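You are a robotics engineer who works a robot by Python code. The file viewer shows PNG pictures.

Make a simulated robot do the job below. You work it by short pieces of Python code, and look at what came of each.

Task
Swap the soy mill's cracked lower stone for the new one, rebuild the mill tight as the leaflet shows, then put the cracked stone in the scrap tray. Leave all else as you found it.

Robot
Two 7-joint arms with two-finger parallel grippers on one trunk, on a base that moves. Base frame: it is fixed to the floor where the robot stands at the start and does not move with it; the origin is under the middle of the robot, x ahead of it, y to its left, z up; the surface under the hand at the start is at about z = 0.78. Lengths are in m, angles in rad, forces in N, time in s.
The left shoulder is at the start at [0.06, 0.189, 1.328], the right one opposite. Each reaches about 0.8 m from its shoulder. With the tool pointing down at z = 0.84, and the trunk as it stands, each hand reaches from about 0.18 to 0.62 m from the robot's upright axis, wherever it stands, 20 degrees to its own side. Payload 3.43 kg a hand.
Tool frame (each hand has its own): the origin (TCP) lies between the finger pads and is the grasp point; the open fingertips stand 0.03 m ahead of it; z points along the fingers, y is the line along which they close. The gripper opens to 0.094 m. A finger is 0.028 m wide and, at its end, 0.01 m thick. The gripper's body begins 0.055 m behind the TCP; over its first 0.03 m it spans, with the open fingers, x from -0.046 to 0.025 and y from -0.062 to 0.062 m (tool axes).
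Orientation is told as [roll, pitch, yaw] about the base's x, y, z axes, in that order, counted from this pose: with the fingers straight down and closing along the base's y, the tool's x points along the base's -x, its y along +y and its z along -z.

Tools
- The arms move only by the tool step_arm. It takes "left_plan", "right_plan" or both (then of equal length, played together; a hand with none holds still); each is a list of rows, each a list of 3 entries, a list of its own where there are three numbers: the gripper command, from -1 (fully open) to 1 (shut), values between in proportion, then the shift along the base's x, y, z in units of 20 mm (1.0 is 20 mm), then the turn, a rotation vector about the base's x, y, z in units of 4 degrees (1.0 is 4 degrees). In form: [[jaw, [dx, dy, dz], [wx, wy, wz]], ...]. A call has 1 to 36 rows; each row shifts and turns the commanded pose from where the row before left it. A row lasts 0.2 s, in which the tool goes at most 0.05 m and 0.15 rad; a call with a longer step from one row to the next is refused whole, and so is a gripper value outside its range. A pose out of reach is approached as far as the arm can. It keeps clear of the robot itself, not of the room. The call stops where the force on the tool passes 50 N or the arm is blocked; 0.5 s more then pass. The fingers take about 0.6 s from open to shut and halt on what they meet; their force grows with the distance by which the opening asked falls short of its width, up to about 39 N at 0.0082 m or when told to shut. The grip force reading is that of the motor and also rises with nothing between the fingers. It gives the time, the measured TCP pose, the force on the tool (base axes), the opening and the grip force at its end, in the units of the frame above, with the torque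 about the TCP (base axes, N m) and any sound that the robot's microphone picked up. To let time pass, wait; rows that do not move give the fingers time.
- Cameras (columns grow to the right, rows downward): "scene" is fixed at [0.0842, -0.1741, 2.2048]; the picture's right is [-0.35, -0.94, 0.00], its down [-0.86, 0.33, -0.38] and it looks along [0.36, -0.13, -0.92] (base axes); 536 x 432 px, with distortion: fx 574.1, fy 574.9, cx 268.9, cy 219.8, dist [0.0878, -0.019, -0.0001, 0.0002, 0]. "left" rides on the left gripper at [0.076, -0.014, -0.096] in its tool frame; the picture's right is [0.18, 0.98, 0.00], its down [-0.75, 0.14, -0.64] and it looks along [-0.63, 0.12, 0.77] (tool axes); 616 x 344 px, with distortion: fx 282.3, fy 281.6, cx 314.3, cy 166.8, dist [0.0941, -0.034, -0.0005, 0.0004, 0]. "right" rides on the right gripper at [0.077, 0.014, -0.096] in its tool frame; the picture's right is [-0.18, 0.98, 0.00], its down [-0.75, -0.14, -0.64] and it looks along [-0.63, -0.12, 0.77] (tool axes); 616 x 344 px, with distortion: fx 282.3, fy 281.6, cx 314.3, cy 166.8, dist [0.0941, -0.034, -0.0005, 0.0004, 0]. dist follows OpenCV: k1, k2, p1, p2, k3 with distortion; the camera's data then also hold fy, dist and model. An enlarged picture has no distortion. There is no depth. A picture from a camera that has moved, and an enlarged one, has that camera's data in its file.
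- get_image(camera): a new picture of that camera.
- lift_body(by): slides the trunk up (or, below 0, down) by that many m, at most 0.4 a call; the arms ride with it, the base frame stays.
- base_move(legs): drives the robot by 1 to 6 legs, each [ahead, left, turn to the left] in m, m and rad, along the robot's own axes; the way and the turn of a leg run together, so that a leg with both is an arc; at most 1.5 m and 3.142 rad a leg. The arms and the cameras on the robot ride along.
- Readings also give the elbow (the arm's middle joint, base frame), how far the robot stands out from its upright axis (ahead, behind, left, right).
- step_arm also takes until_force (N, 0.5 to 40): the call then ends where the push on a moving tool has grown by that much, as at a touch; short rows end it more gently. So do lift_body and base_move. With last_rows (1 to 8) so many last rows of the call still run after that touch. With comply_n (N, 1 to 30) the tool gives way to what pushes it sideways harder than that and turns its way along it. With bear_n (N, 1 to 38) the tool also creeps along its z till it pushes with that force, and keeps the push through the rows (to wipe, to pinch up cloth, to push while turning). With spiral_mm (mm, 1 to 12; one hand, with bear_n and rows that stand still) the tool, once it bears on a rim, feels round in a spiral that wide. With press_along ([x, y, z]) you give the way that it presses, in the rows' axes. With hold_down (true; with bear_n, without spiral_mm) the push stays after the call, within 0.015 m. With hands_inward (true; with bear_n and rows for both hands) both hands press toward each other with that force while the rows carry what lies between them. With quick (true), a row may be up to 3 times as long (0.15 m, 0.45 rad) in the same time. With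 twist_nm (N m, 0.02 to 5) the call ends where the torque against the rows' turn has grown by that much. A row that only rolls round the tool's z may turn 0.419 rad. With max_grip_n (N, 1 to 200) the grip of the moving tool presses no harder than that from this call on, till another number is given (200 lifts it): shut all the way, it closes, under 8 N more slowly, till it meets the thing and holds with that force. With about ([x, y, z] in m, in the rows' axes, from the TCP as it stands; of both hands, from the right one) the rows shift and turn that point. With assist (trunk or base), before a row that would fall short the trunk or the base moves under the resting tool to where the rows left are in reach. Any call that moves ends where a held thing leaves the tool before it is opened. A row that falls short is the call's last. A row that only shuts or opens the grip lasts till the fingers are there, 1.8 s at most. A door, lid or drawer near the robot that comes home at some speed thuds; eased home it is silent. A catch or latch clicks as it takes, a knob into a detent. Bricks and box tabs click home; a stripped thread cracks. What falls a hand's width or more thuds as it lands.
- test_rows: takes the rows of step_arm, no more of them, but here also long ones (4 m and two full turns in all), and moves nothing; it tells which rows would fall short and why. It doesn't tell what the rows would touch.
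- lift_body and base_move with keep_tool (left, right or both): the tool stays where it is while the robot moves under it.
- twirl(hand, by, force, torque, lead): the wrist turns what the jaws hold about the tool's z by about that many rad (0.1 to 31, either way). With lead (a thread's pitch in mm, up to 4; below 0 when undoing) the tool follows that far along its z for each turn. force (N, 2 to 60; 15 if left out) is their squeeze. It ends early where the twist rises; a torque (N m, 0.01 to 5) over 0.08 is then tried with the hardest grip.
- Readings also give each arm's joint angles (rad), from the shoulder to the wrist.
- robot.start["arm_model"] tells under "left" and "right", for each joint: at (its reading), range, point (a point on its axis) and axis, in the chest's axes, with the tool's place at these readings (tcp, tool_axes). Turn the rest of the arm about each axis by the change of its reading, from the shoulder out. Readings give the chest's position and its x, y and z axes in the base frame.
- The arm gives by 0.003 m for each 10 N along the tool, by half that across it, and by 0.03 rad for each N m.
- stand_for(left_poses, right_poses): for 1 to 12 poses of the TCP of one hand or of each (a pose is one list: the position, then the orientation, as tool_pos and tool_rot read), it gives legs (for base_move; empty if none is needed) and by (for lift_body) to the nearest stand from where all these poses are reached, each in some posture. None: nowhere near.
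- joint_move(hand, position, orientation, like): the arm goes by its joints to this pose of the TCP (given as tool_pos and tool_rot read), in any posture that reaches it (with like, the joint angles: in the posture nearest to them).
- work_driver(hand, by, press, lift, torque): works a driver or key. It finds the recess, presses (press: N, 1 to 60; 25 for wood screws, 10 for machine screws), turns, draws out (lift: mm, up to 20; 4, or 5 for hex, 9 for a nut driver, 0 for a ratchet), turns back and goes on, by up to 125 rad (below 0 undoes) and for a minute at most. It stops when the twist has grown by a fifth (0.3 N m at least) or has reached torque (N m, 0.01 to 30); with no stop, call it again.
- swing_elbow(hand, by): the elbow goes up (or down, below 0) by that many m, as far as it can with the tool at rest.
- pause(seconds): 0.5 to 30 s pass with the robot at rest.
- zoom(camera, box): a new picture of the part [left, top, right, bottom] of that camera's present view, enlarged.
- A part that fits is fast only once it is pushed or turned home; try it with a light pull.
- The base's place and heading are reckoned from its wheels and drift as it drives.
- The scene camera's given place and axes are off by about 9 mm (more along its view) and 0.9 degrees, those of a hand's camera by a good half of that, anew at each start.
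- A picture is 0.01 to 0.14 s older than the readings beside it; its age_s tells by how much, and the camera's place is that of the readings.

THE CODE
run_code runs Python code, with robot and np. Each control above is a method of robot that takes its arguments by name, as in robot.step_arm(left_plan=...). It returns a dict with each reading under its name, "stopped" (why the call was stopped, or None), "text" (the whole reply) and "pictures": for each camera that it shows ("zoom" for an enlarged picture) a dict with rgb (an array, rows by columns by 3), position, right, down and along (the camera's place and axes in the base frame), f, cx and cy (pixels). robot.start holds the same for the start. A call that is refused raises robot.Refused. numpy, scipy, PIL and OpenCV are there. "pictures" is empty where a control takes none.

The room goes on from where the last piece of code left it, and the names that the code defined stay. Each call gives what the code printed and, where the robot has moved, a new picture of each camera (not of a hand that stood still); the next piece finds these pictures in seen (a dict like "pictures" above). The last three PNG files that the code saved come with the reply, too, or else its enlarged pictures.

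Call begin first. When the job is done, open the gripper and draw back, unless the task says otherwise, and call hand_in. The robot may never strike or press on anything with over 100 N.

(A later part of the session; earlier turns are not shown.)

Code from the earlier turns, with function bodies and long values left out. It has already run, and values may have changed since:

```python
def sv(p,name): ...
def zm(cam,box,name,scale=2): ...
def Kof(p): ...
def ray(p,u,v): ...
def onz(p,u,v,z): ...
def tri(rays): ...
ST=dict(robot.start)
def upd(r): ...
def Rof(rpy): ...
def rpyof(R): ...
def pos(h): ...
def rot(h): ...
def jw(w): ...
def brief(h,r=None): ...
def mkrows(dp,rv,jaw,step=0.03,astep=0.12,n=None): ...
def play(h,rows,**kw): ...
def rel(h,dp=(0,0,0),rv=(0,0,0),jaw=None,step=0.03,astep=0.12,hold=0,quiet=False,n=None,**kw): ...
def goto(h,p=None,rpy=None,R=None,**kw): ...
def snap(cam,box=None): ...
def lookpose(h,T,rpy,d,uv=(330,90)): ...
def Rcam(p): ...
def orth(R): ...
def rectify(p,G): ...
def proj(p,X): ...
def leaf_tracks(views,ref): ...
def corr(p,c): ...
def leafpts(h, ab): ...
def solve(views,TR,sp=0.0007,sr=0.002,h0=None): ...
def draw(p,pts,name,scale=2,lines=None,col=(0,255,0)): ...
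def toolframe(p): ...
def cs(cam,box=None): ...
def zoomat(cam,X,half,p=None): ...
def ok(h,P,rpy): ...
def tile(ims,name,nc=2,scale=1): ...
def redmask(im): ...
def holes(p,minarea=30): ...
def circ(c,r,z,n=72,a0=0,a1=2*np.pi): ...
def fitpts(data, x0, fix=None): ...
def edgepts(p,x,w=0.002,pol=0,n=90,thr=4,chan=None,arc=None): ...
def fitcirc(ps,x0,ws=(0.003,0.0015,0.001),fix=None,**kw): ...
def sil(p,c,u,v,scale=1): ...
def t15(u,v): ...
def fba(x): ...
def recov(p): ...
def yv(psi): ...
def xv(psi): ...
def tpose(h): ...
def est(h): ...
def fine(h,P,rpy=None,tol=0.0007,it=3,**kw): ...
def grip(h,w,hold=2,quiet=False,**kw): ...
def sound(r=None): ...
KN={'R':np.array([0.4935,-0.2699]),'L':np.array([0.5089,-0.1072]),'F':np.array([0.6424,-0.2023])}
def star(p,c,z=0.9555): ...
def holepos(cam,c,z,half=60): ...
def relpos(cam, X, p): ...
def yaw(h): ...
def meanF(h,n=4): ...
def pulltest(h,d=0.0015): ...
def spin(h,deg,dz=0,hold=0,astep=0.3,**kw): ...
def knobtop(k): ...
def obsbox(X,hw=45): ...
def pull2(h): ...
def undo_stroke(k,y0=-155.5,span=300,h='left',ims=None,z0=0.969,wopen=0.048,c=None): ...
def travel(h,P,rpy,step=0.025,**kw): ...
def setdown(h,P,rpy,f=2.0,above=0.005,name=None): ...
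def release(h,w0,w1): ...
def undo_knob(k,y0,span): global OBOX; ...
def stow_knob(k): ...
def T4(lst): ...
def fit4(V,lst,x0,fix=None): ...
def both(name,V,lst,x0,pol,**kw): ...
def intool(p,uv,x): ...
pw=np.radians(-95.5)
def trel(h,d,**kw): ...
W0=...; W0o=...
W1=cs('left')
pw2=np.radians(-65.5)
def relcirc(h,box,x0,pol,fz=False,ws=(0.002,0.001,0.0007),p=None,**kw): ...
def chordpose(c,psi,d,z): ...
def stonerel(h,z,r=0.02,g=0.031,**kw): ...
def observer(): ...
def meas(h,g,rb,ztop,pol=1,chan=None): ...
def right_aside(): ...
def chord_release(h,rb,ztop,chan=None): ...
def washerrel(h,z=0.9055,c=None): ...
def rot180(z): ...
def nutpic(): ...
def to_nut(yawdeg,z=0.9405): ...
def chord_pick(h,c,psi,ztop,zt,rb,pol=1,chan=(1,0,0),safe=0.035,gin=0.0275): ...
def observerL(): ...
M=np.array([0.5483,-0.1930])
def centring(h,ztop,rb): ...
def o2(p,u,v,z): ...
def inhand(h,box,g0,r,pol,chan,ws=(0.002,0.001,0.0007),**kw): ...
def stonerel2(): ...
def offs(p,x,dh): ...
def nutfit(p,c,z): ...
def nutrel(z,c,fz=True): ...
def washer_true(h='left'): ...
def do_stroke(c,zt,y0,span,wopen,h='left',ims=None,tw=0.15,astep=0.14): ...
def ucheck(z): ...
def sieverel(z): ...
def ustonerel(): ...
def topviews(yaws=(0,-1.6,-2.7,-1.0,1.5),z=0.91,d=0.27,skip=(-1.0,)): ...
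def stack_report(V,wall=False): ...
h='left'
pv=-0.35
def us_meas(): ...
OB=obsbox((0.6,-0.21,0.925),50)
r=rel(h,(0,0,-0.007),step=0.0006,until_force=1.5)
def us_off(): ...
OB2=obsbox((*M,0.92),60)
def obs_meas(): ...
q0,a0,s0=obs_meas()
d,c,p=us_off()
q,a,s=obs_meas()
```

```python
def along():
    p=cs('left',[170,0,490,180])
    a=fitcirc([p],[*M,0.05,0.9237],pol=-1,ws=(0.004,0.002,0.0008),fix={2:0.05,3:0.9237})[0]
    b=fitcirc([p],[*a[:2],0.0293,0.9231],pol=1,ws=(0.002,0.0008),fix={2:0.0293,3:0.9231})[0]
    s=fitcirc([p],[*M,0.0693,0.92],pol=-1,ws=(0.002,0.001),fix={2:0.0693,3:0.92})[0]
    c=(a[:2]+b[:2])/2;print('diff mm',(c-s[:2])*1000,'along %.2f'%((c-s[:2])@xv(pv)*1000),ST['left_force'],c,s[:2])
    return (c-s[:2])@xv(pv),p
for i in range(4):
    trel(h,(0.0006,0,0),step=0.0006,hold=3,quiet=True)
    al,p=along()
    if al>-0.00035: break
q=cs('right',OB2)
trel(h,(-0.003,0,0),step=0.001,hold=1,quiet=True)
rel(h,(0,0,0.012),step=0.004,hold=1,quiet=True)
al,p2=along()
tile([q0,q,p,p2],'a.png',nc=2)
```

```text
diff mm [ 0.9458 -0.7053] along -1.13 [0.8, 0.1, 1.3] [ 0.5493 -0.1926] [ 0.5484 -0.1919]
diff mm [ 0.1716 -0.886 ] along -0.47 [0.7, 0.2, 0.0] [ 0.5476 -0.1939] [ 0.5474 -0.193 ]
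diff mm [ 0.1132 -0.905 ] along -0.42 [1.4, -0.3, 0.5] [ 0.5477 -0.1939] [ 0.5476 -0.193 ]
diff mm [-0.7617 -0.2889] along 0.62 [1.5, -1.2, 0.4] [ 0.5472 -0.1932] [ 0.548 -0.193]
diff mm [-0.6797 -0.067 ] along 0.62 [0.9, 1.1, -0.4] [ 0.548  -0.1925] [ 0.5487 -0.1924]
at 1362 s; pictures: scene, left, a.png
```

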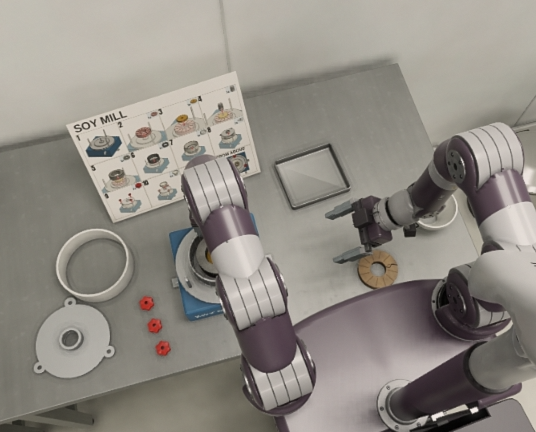

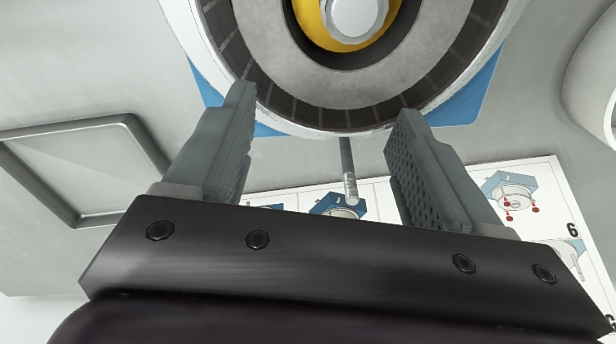

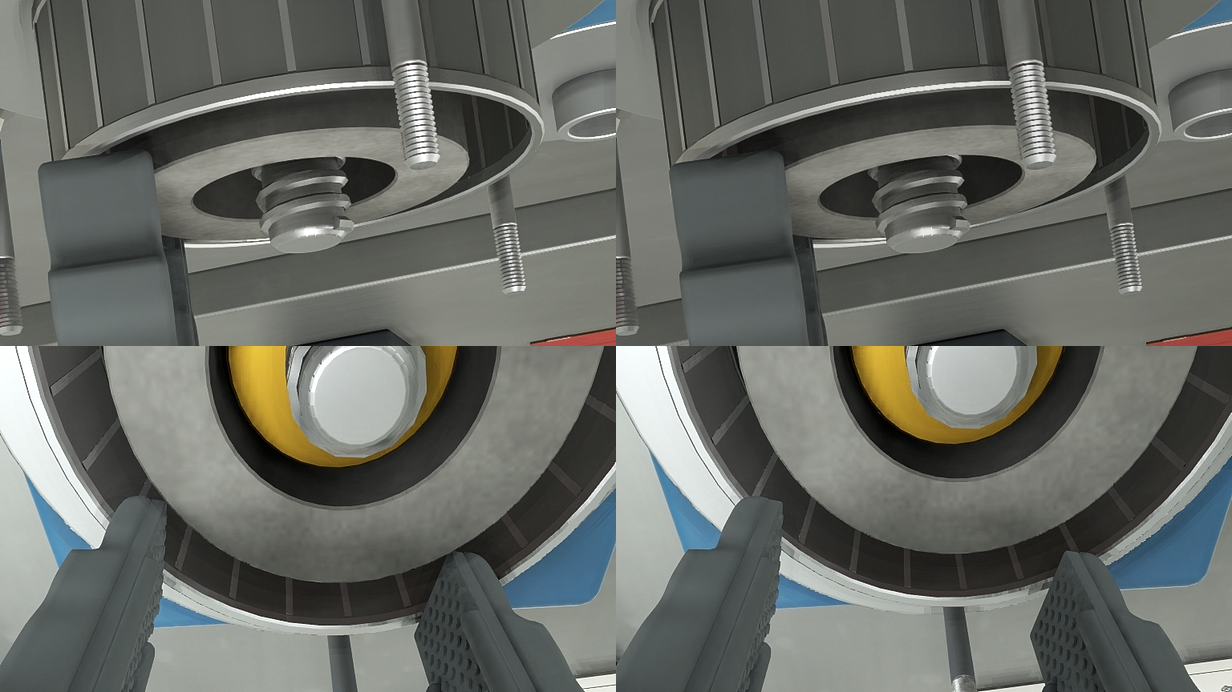

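```python
rel(h,(0,0,0.09),quiet=True)
V=topviews(yaws=(0,-1.6))
o=stack_report(V)
for n in ['W0','W0o','W1','LID0','LID0o','LID1']:
    print(n,type(globals()[n]))
tile([W0,W0o,W1,V[0]],'a.png',nc=2)
print(ST['left_elbow'] if 'left_elbow' in ST else [k for k in ST])
```

```text
nut (array([ 0.5485, -0.1932,  0.009 ,  0.9414]), 0.32, 161)
ustone out (array([ 0.5477, -0.1929,  0.0497,  0.9248]), 0.3, 174)
ustone in (array([ 0.5477, -0.1929,  0.029 ,  0.9243]), 0.33, 166)
sieve (array([ 0.5483, -0.1929,  0.0685,  0.9215]), 0.24, 149)
W0 <class 'dict'>
W0o <class 'dict'>
W1 <class 'dict'>
LID0 <class 'dict'>
LID0o <class 'dict'>
LID1 <class 'dict'>
[0.3778, -0.1891, 1.4917]
at 1367 s; pictures: scene, left, a.png
```

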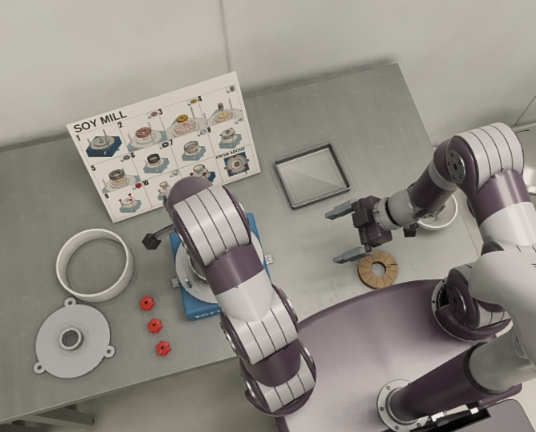

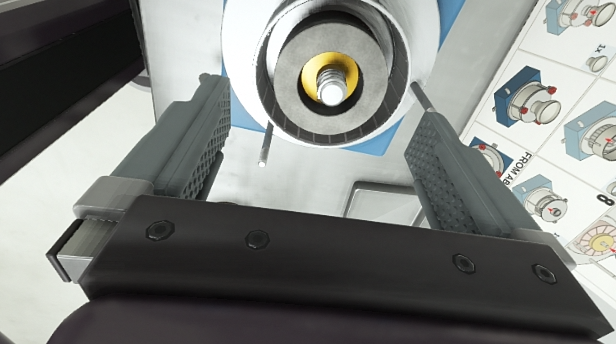

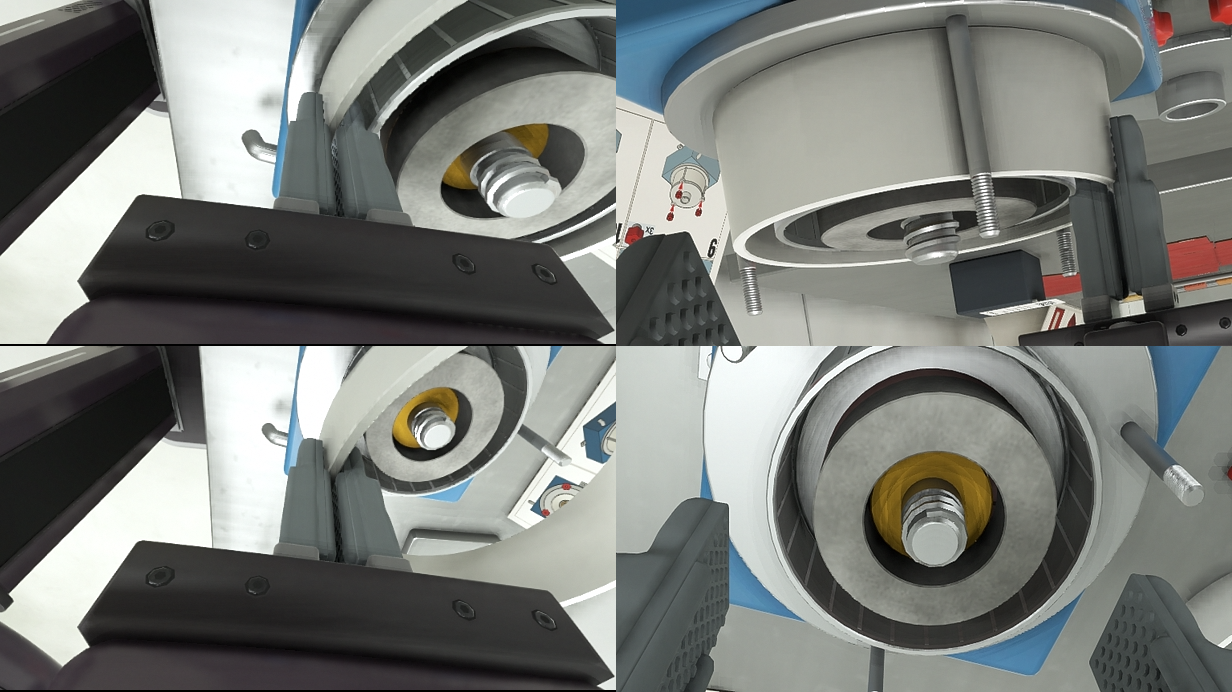

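```python
Pw=np.array([0.591,0.070,0.839])
travel(h,(0.55,-0.10,1.06),(0,0,pw2))
travel(h,(0.591,0.070,0.98),(0,0,pw2))
A=cs('left')
travel(h,(0.591,0.070,0.90),(0,0,pw2),jaw=jw(0.03),hold=2)
B=cs('left')
xa=fitcirc([A,B],[0.668,0.104,0.0843,0.834],pol=0,ws=(0.002,0.001,0.0007));print(xa)
xb=fitcirc([A,B],[0.668,0.104,0.0892,0.834],pol=0,ws=(0.002,0.001,0.0007));print(xb)
draw(A,[],'a.png',2,[circ((0.668,0.104),0.0843,0.834),circ((0.668,0.104),0.0892,0.834),circ((0.508,0.201),0.089,0.788)])
draw(B,[],'b.png',2,[circ(xa[0],xa[0][2],xa[0][3]),circ(xb[0],xb[0][2],xb[0][3]),circ((0.508,0.201),0.089,0.788)])
```

```text
(array([0.6661, 0.1052, 0.0829, 0.8364]), 0.26, 90)
(array([0.6667, 0.1053, 0.0883, 0.8359]), 0.23, 86)
at 1373 s; pictures: scene, left, a.png, b.png
```

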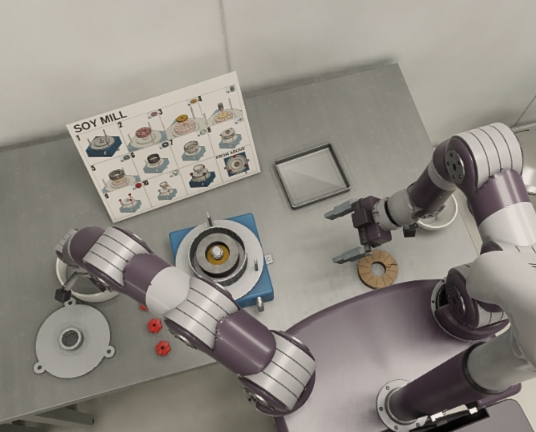

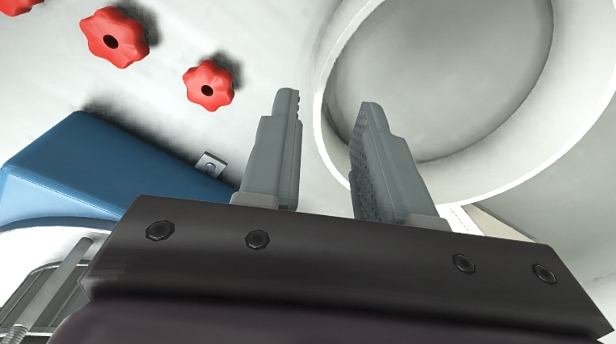

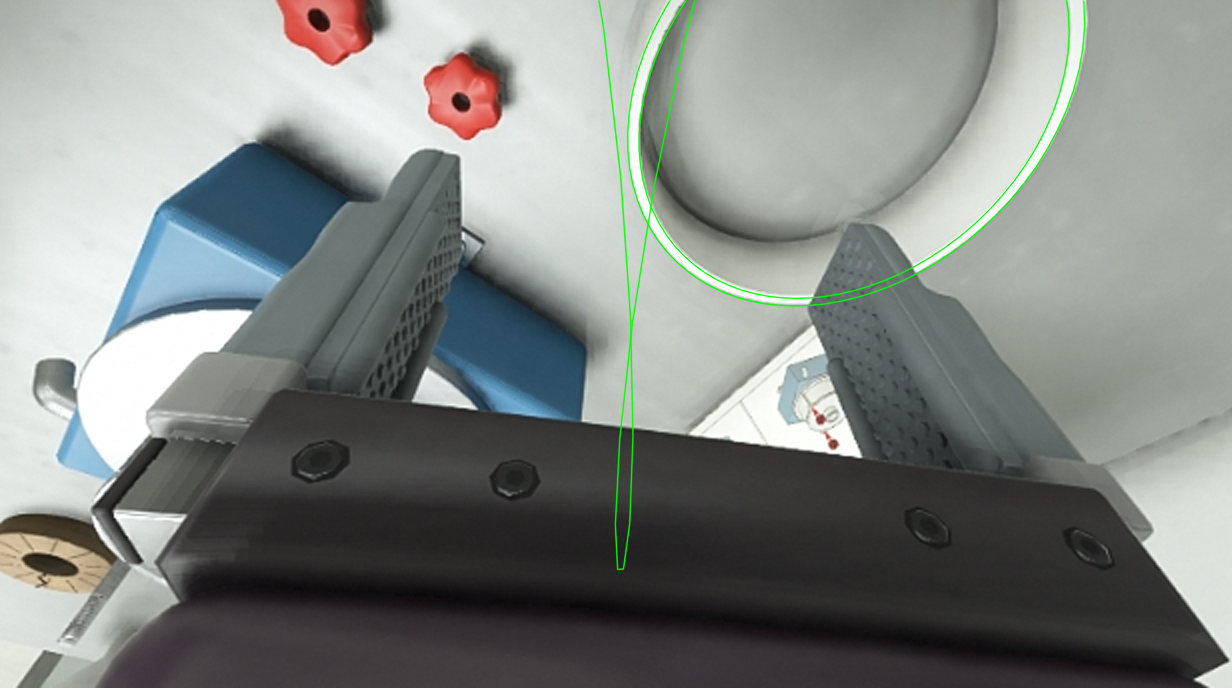

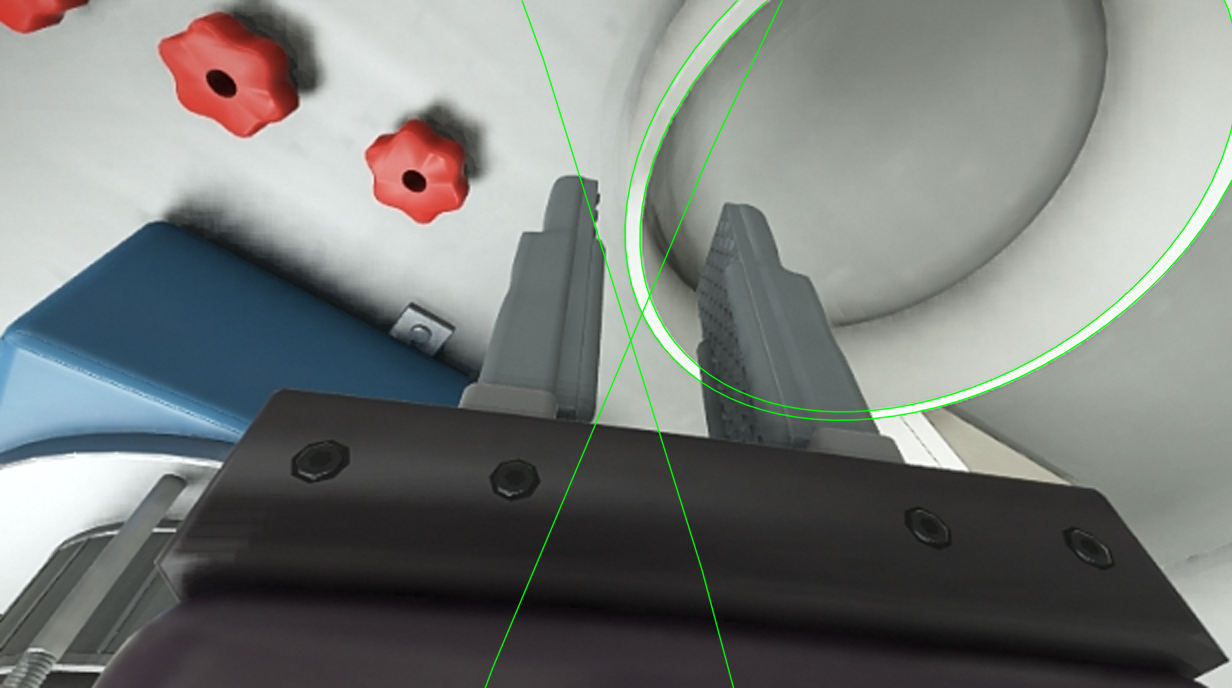

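```python
xb=fitcirc([A,B],[0.668,0.104,0.0892,0.834],pol=0,ws=(0.002,0.001,0.0007),fix={2:0.0892,3:0.834});print(xb)
xa=fitcirc([A,B],[0.668,0.104,0.0843,0.834],pol=0,ws=(0.002,0.001,0.0007),fix={2:0.0843,3:0.834});print(xa)
cw=(xa[0][:2]+xb[0][:2])/2
Pw=np.array([*(cw-0.0862*yv(pw2)),0.839]);print(Pw)
travel(h,Pw+[0,0,0.04],(0,0,pw2))
fine(h,Pw+[0,0,0.035],(0,0,pw2))
r=rel(h,(0,0,-0.035),step=0.005,until_force=3,hold=1);assert not r['stopped']
def wallrel(p=None,z=None):
    p=p or cs('left');tp,tR=toolframe(p['raw']);cc=tp+tR@np.array([0,0.0862,0.005])
    if z is not None: cc[2]=z
    out=[]
    for r_ in (0.0843,0.0892):
        x,e,n=fitcirc([p],[cc[0],cc[1],r_,cc[2]],pol=0,fix={2:r_,3:cc[2]},ws=(0.002,0.001,0.0007),n=240)
        d=tR.T@(np.array([x[0],x[1],x[3]])-tp);print(r_,d*1000,e,n);out.append(d)
    return np.mean(out,0),p,x
d,p,x=wallrel(z=0.834)
draw(p,[],'a.png',2,[circ(x,0.0843,0.834),circ(x,0.0892,0.834)])
print(est(h))
```

```text
(array([0.6679, 0.1052, 0.0892, 0.834 ]), 0.28, 73)
(array([0.6678, 0.1053, 0.0843, 0.834 ]), 0.24, 76)
[0.5894 0.0695 0.839 ]
fine left err mm [-0.5118  0.3762 -0.3504] rot [0.001, 0.003, -1.141] F [-0.1, -0.6, 0.2] j [0.641, 1.164, 0.236, 1.199, -0.005, 0.539, -1.78]
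left t=1377.0 pos [0.5895 0.0705 0.8386] rot [-0.001 -0.006 -1.143] F [0.1, -0.1, -0.5] M [-0.02, 0.03, 0.04] w 0.03 gf 0.2 stop: None
0.0843 [-1.4574 86.4739  4.5541] 0.14 69
0.0892 [-1.6196 86.5674  4.5549] 0.16 42
[0.5891 0.0702 0.8385]
at 1377 s; pictures: scene, left, a.png
```

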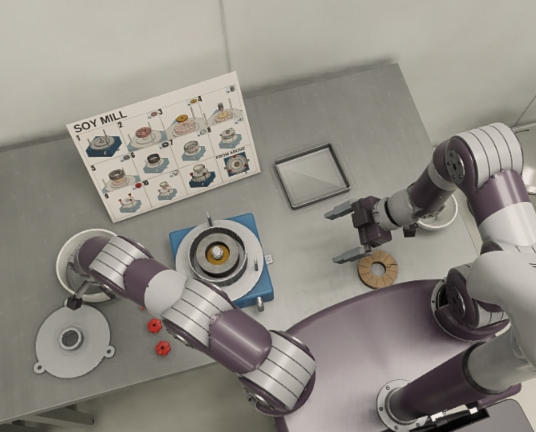

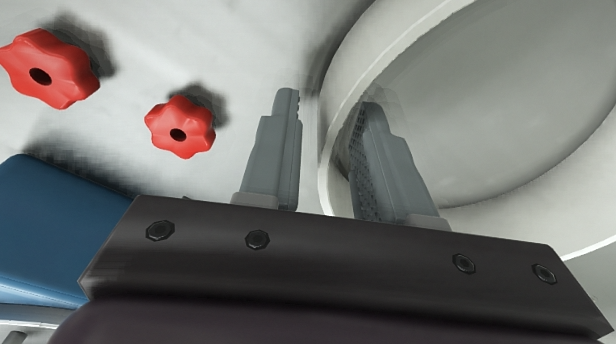

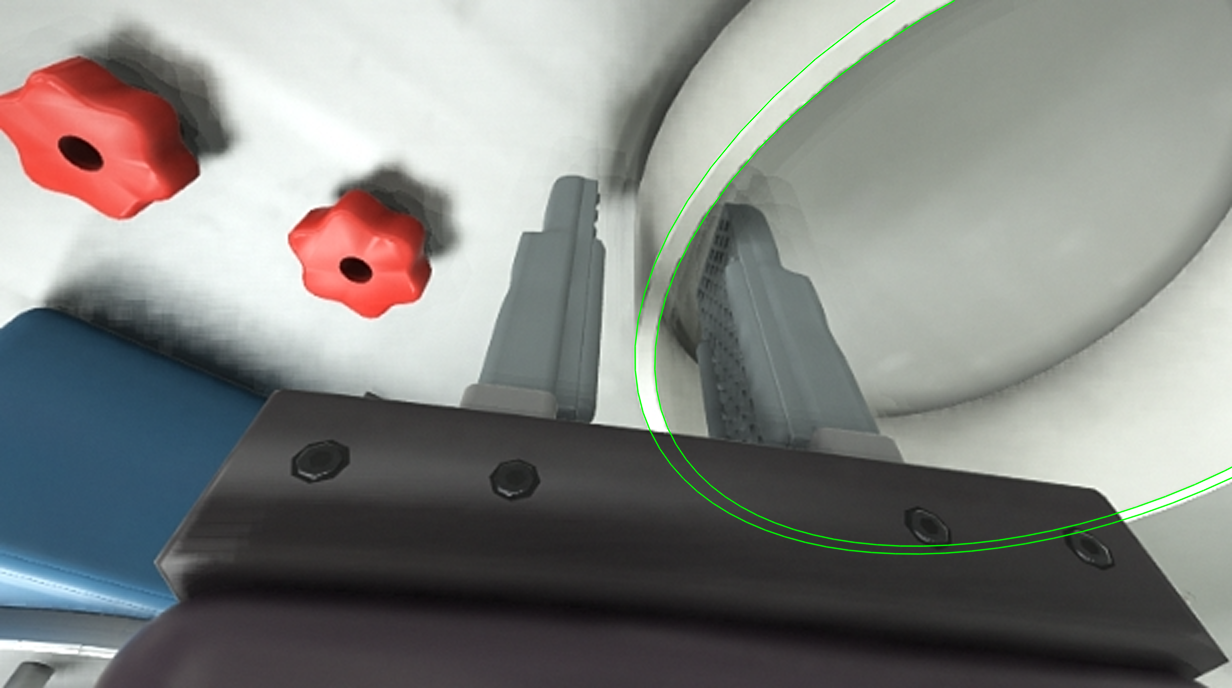

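```python
trel(h,(-0.0012,0,0),hold=1,quiet=True)
d,p,x=wallrel(z=0.834)
grip(h,0.014,hold=2,quiet=True)
grip(h,None,hold=4)
d1,p1,x1=wallrel(z=0.834)
rel(h,(0,0,0.02),step=0.004,hold=3)
d2,p2,x2=wallrel()
print('ref W0');wallrel(W0 if 'raw' in W0 else None)
print('ref W1');wallrel(W1 if 'raw' in W1 else None)
tile([p1,p2,W0,W1],'a.png',nc=2)
```

```text
0.0843 [-0.0522 85.9676  4.5429] 0.2 61
0.0892 [-0.5012 86.5361  4.546 ] 0.36 45
left t=1379.9 pos [0.5908 0.0688 0.8396] rot [-0.006 -0.004 -1.143] F [-1.2, 0.2, 0.9] M [0.0, 0.16, 0.02] w 0.007 gf 38.8 stop: None
0.0843 [-0.0533 86.3518  5.0123] 0.25 39
0.0892 [-0.2206 86.7724  5.0117] 0.29 38
left t=1382.0 pos [0.5901 0.0682 0.8582] rot [ 0.003 -0.006 -1.143] F [-1.3, 0.8, -1.8] M [-0.06, 0.1, 0.0] w 0.007 gf 38.7 stop: None
0.0843 [-0.0521 86.0638  5.    ] 0.18 40
0.0892 [-0.7674 86.6525  5.0059] 0.15 36
ref W0
0.0843 [ 0.6974 86.9794  4.9985] 0.29 38
0.0892 [ 0.377  87.0423  4.9976] 0.26 33
ref W1
0.0843 [ 0.6133 86.9781  4.9968] 0.23 39
0.0892 [ 0.409  87.1643  4.9959] 0.23 35
at 1382 s; pictures: scene, left, a.png
```

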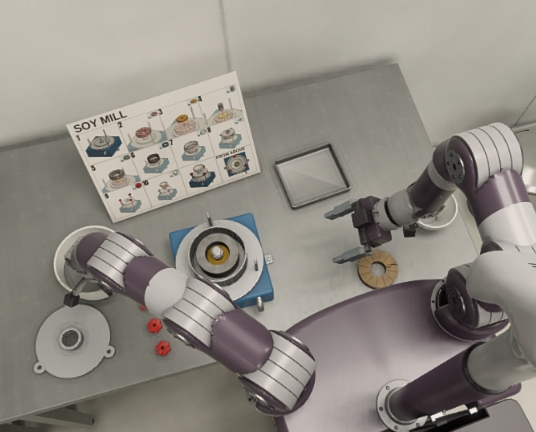

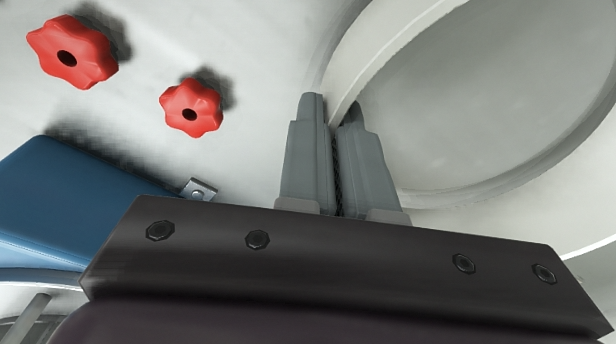

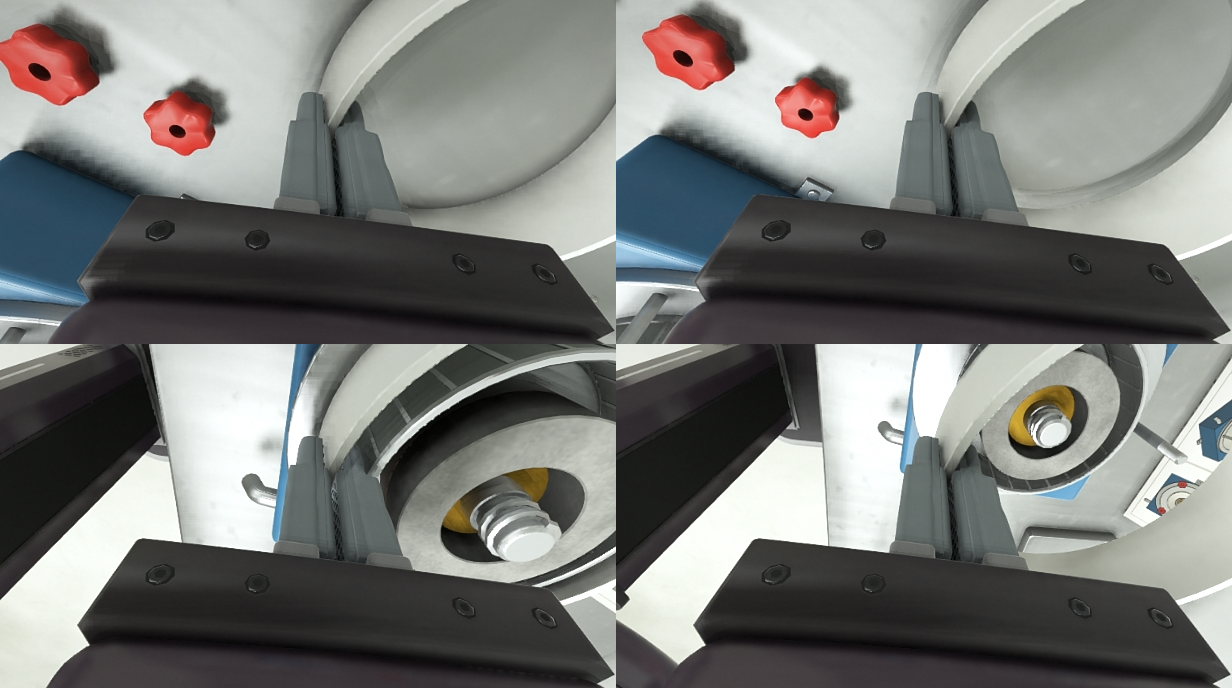

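```python
travel(h,(Pw[0],Pw[1],0.95),(0,0,pw2),step=0.02)
travel(h,(Pw[0]-0.04,Pw[1]-0.03,1.04),(0,0,pw2),step=0.02)
Gw=np.array([*(M-0.0864*yv(pw)),0.929]);print(Gw)
travel(h,(Gw[0],Gw[1],1.04),(0,0,pw),step=0.02)
fine(h,(Gw[0],Gw[1],1.016),(0,0,pw))
d,p,x=wallrel()
dW=d
def wall_target(p):
    # mill axis as seen in this picture (stone, sieve), against the held ring's centre
    tp,tR=toolframe(p['raw']);c=(tp+tR@dW)[:2]
    s=fitcirc([p],[*M,0.0693,0.92],pol=-1,ws=(0.002,0.001),fix={2:0.0693,3:0.92})
    a=fitcirc([p],[*M,0.0293,0.9231],pol=1,ws=(0.002,0.001),fix={2:0.0293,3:0.9231})
    print('ring',c,'sieve',s,'stone',a,'\n  sieve-ring mm',(s[0][:2]-c)*1000,'stone-ring',(a[0][:2]-c)*1000)
    return s[0][:2]-c,a[0][:2]-c
wall_target(p)
OBW=obsbox((*M,0.935),95);q=cs('right',OBW)
tp,tR=toolframe(p['raw']);cc=tp+tR@dW
draw(p,[(*KN[k],0.9495) for k in KN],'a.png',2,[circ(M,0.0693,0.92),circ(M,0.0293,0.9231),circ(cc,0.0843,cc[2]-0.054)])
draw(q,[(*KN[k],0.9495) for k in KN],'b.png',2,[circ(cc,0.0892,cc[2]-0.054)])
```

```text
[ 0.4623 -0.1847  0.929 ]
fine left err mm [ 0.0603  0.6368 -0.277 ] rot [-0.001, 0.003, -1.669] F [-0.4, 0.0, -0.8] j [0.129, 0.265, 0.529, 2.187, -0.014, 0.159, -1.787]
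0.0843 [ 0.3522 87.0616  5.002 ] 0.26 45
0.0892 [-3.8129 85.7539  4.9863] 0.23 29
ring [ 0.5476 -0.1943] sieve (array([ 0.5484, -0.1933,  0.0693,  0.92  ]), 0.32, 36) stone (array([ 0.5476, -0.1936,  0.0293,  0.9231]), 0.19, 89) 
  sieve-ring mm [0.8635 0.953 ] stone-ring [-0.0092  0.6913]
at 1391 s; pictures: scene, left, a.png, b.png
```

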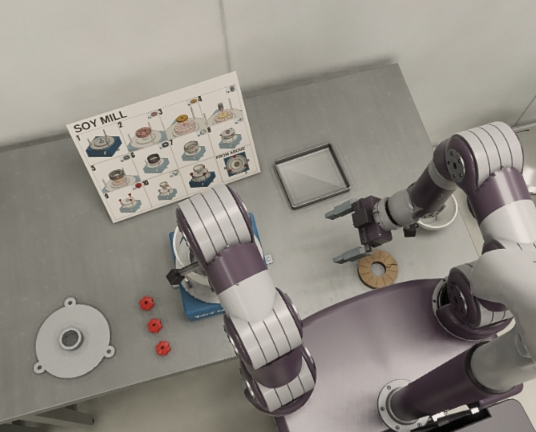

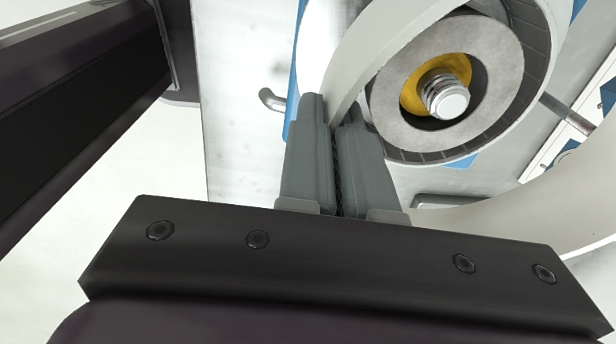

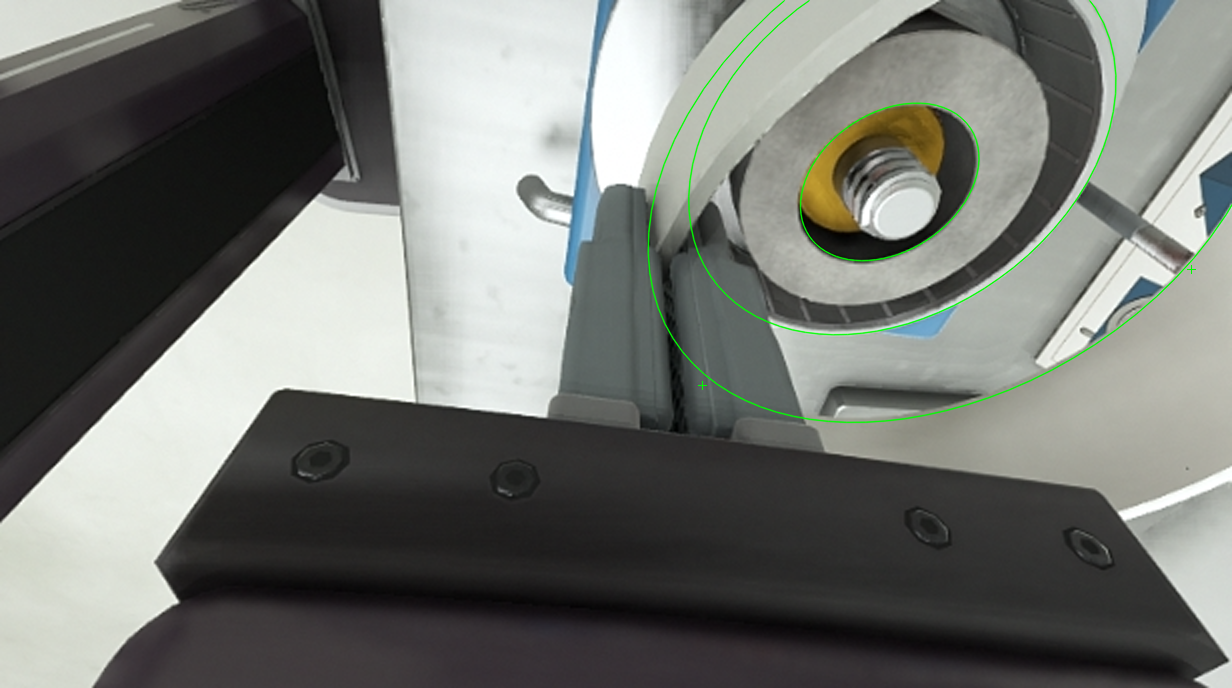

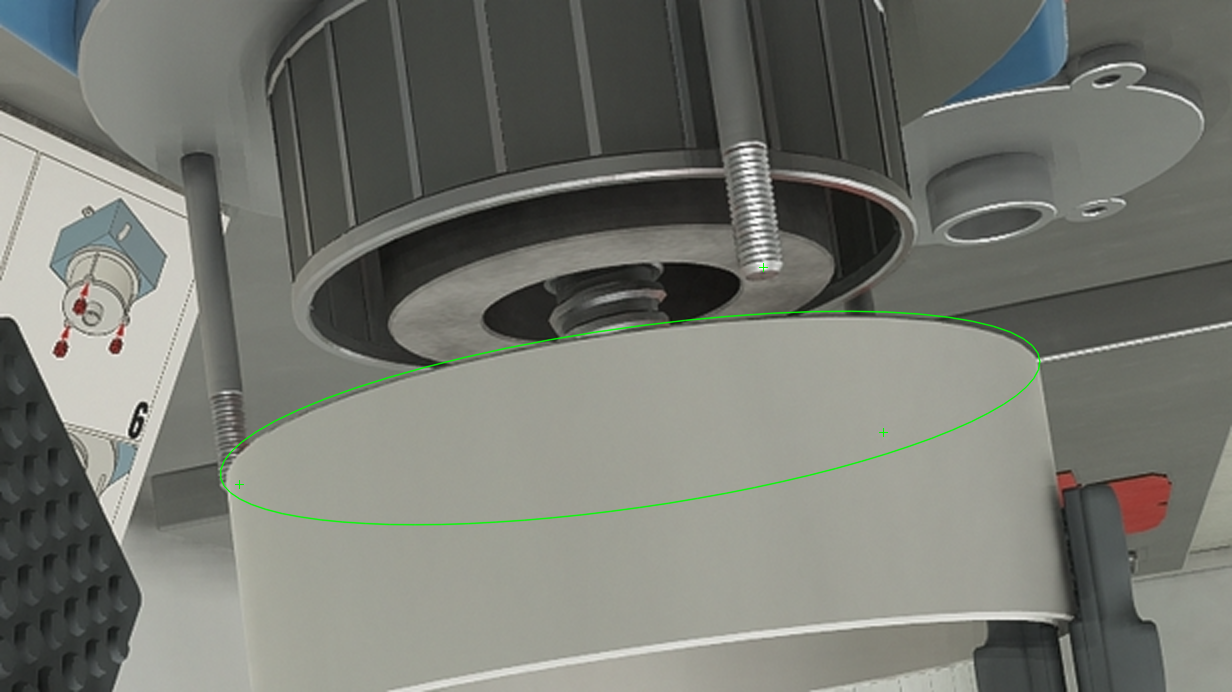

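```python
dW=np.array([0.0002,0.0868,0.005])
print('W1 ref');wall_target(W1)
print('now');e1,e2=wall_target(p)
tp,tR=toolframe(p['raw']);print((tp+tR@dW)[:2],M)
fine(h,(*(M-0.0868*yv(pw)-0.0002*xv(pw)),1.012),(0,0,pw),tol=0.0005)
p=cs('left');e1,e2=wall_target(p)
r=rel(h,(0,0,-0.012),step=0.001,until_force=2,hold=1)
print(est(h),meanF(h))
p=cs('left');wall_target(p);q=cs('right',OBW)
tile([p,q],'a.png',nc=1,scale=1.5)
```

```text
W1 ref
ring [ 0.5493 -0.1904] sieve (array([ 0.5486, -0.1925,  0.0693,  0.92  ]), 0.22, 36) stone (array([ 0.5485, -0.1923,  0.0293,  0.9231]), 0.23, 90) 
  sieve-ring mm [-0.7115 -2.1415] stone-ring [-0.8593 -1.8903]
now
ring [ 0.5481 -0.1924] sieve (array([ 0.5484, -0.1933,  0.0693,  0.92  ]), 0.32, 36) stone (array([ 0.5476, -0.1936,  0.0293,  0.9231]), 0.19, 89) 
  sieve-ring mm [ 0.288  -0.9309] stone-ring [-0.5847 -1.1925]
[ 0.5481 -0.1924] [ 0.5483 -0.193 ]
fine left err mm [-0.1551  0.2219  0.0048] rot [-0.002, 0.002, -1.67] F [-1.0, -0.7, -1.2] j [0.129, 0.276, 0.536, 2.182, -0.014, 0.148, -1.785]
ring [ 0.5471 -0.1923] sieve (array([ 0.5486, -0.1929,  0.0693,  0.92  ]), 0.31, 38) stone (array([ 0.5475, -0.1929,  0.0293,  0.9231]), 0.23, 89) 
  sieve-ring mm [ 1.4986 -0.5689] stone-ring [ 0.4317 -0.5913]
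left t=1394.6 pos [ 0.4623 -0.1848  1.    ] rot [ 0.001  0.    -1.67 ] F [0.5, 0.4, -1.9] M [0.0, 0.13, 0.0] w 0.0066 gf 39.5 stop: None
[ 0.4618 -0.1841  1.0003] (array([ 0.3, -0.4, -1.8]), array([ 0.02,  0.1 , -0.01]))
ring [ 0.5478 -0.1917] sieve (array([ 0.5501, -0.1938,  0.0693,  0.92  ]), 0.19, 39) stone (array([ 0.549 , -0.1937,  0.0293,  0.9231]), 0.27, 86) 
  sieve-ring mm [ 2.3223 -2.0662] stone-ring [ 1.1994 -1.9809]
at 1396 s; pictures: scene, left, a.png
```

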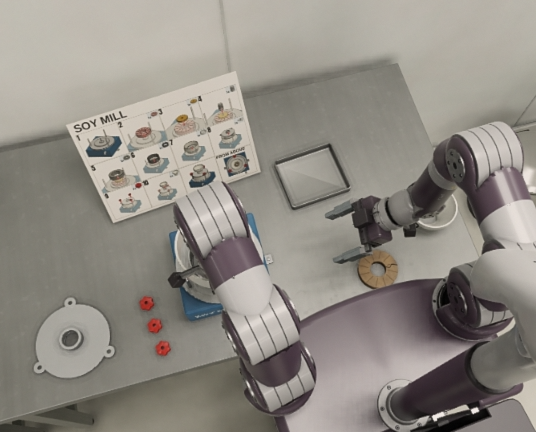

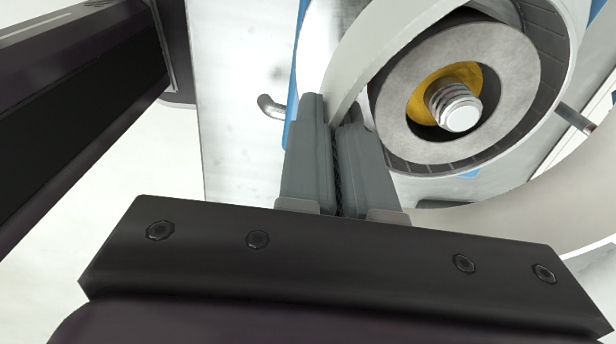

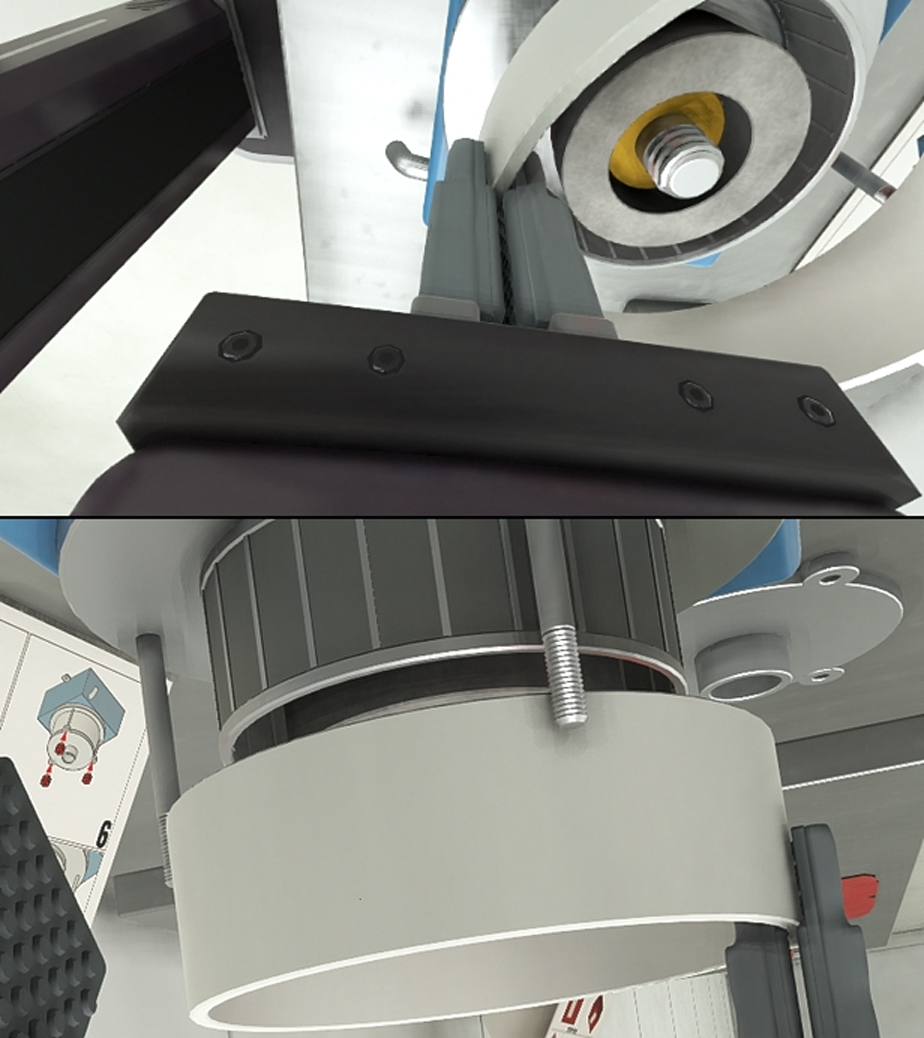

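```python
r=rel(h,(0.0004,-0.0005,-0.022),step=0.003,until_force=2.5,hold=1)
print(est(h));assert not r['stopped']
p=cs('left');wall_target(p)
r=rel(h,(0,0,-0.022),step=0.003,until_force=2.5,hold=1)
print(est(h),meanF(h))
p=cs('left');wall_target(p);q=cs('right',OBW)
print('W0 ref');wall_target(W0)
tile([p,q],'a.png',nc=1,scale=1.5)
```

```text
left t=1397.5 pos [ 0.4615 -0.1863  0.9781] rot [ 0.001 -0.002 -1.669] F [-0.8, 0.1, -1.1] M [-0.01, 0.16, -0.03] w 0.0066 gf 39.0 stop: None
[ 0.4611 -0.1856  0.9779]
ring [ 0.547  -0.1933] sieve (array([ 0.5474, -0.1925,  0.0693,  0.92  ]), 0.2, 26) stone (array([ 0.5469, -0.1928,  0.0293,  0.9231]), 0.14, 90) 
  sieve-ring mm [0.379  0.7484] stone-ring [-0.1037  0.463 ]
left t=1399.5 pos [ 0.4626 -0.1858  0.9571] rot [ 0.002 -0.001 -1.669] F [0.5, 0.5, -0.4] M [-0.02, 0.14, 0.0] w 0.0066 gf 39.0 stop: None
[ 0.4624 -0.1852  0.9565] (array([-0.7,  0.4, -1.1]), array([-0.03,  0.12, -0.04]))
ring [ 0.5486 -0.1929] sieve (array([ 0.5488, -0.1927,  0.0693,  0.92  ]), 0.27, 42) stone (array([ 0.5484, -0.193 ,  0.0293,  0.9231]), 0.1, 83) 
  sieve-ring mm [0.2401 0.217 ] stone-ring [-0.1759 -0.0337]
W0 ref
ring [ 0.5488 -0.1912] sieve (array([ 0.5473, -0.1929,  0.0693,  0.92  ]), 0.28, 24) stone (array([ 0.5495, -0.1932,  0.0293,  0.9231]), 0.25, 76) 
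  sieve-ring mm [-1.5433 -1.7927] stone-ring [ 0.6381 -2.0582]
at 1400 s; pictures: scene, left, a.png
```

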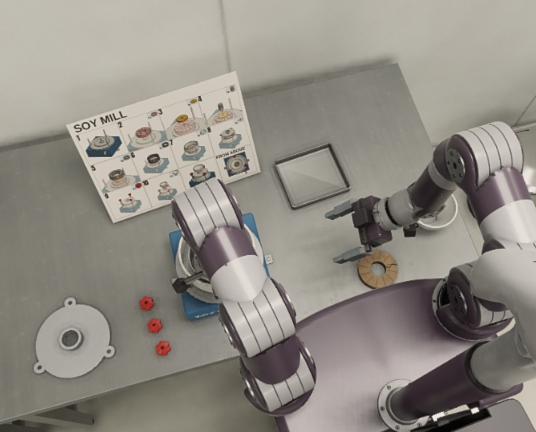

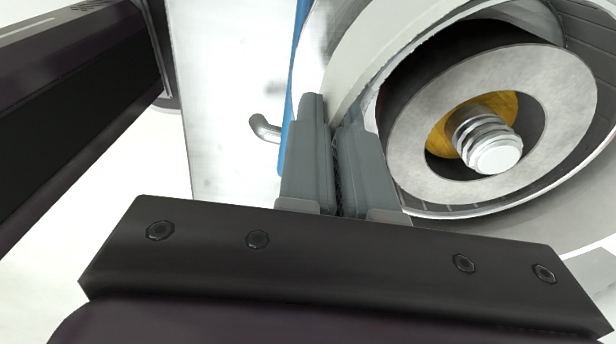

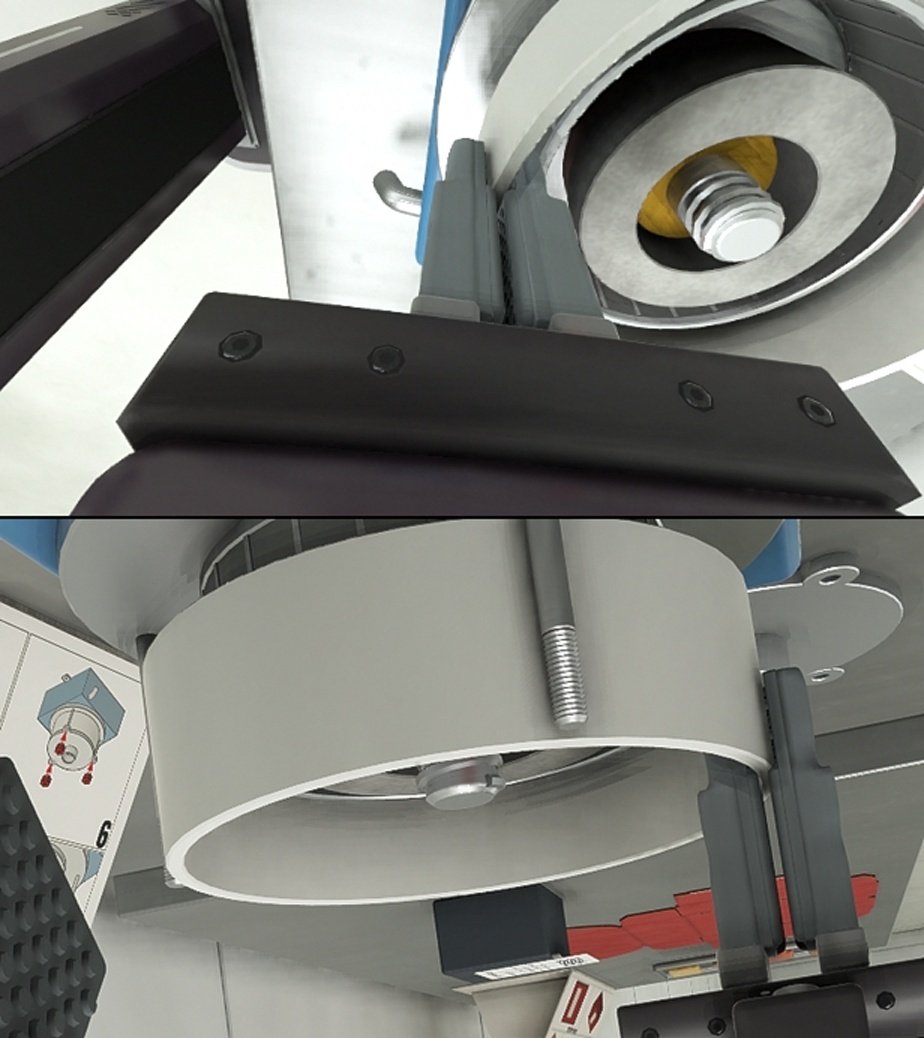

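```python
r=rel(h,(0,0,-0.022),step=0.002,until_force=2.5,hold=1)
print(est(h));assert not r['stopped']
p=cs('left');e1,e2=wall_target(p)
r=rel(h,(0,0,-0.009),step=0.0008,until_force=3)
print(est(h),meanF(h))
p=cs('left');wall_target(p);q=cs('right',OBW)
tile([p,q],'a.png',nc=1,scale=1.5)
```

```text
left t=1403.0 pos [ 0.4611 -0.1865  0.9356] rot [ 0.    -0.001 -1.668] F [-0.4, -0.1, -1.8] M [-0.01, 0.1, 0.02] w 0.0066 gf 39.3 stop: None
[ 0.4614 -0.186   0.9355]
ring [ 0.5482 -0.1937] sieve (array([ 0.5483, -0.1942,  0.0693,  0.92  ]), 0.43, 17) stone (array([ 0.5491, -0.1947,  0.0293,  0.9231]), 0.27, 77) 
  sieve-ring mm [ 0.1431 -0.4434] stone-ring [ 0.9754 -0.9945]
left t=1405.8 pos [ 0.4613 -0.1845  0.9297] rot [ 0.002 -0.002 -1.671] F [0.0, 0.9, 0.1] M [-0.03, 0.14, -0.03] w 0.0066 gf 39.1 stop: stopped in row 11 (left hand): the force on the tool changed by as much as was asked; the commanded pose now lies on the row's line, as far along as the tool got
[ 0.4611 -0.1842  0.9298] (array([0.1, 0. , 0.9]), array([-0.02,  0.12,  0.02]))
ring [ 0.5474 -0.1922] sieve (array([ 0.5476, -0.1928,  0.0693,  0.92  ]), 0.28, 20) stone (array([ 0.5489, -0.1935,  0.0293,  0.9231]), 0.34, 75) 
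  sieve-ring mm [ 0.2266 -0.6474] stone-ring [ 1.477  -1.2982]
at 1407 s; pictures: scene, left, a.png
```

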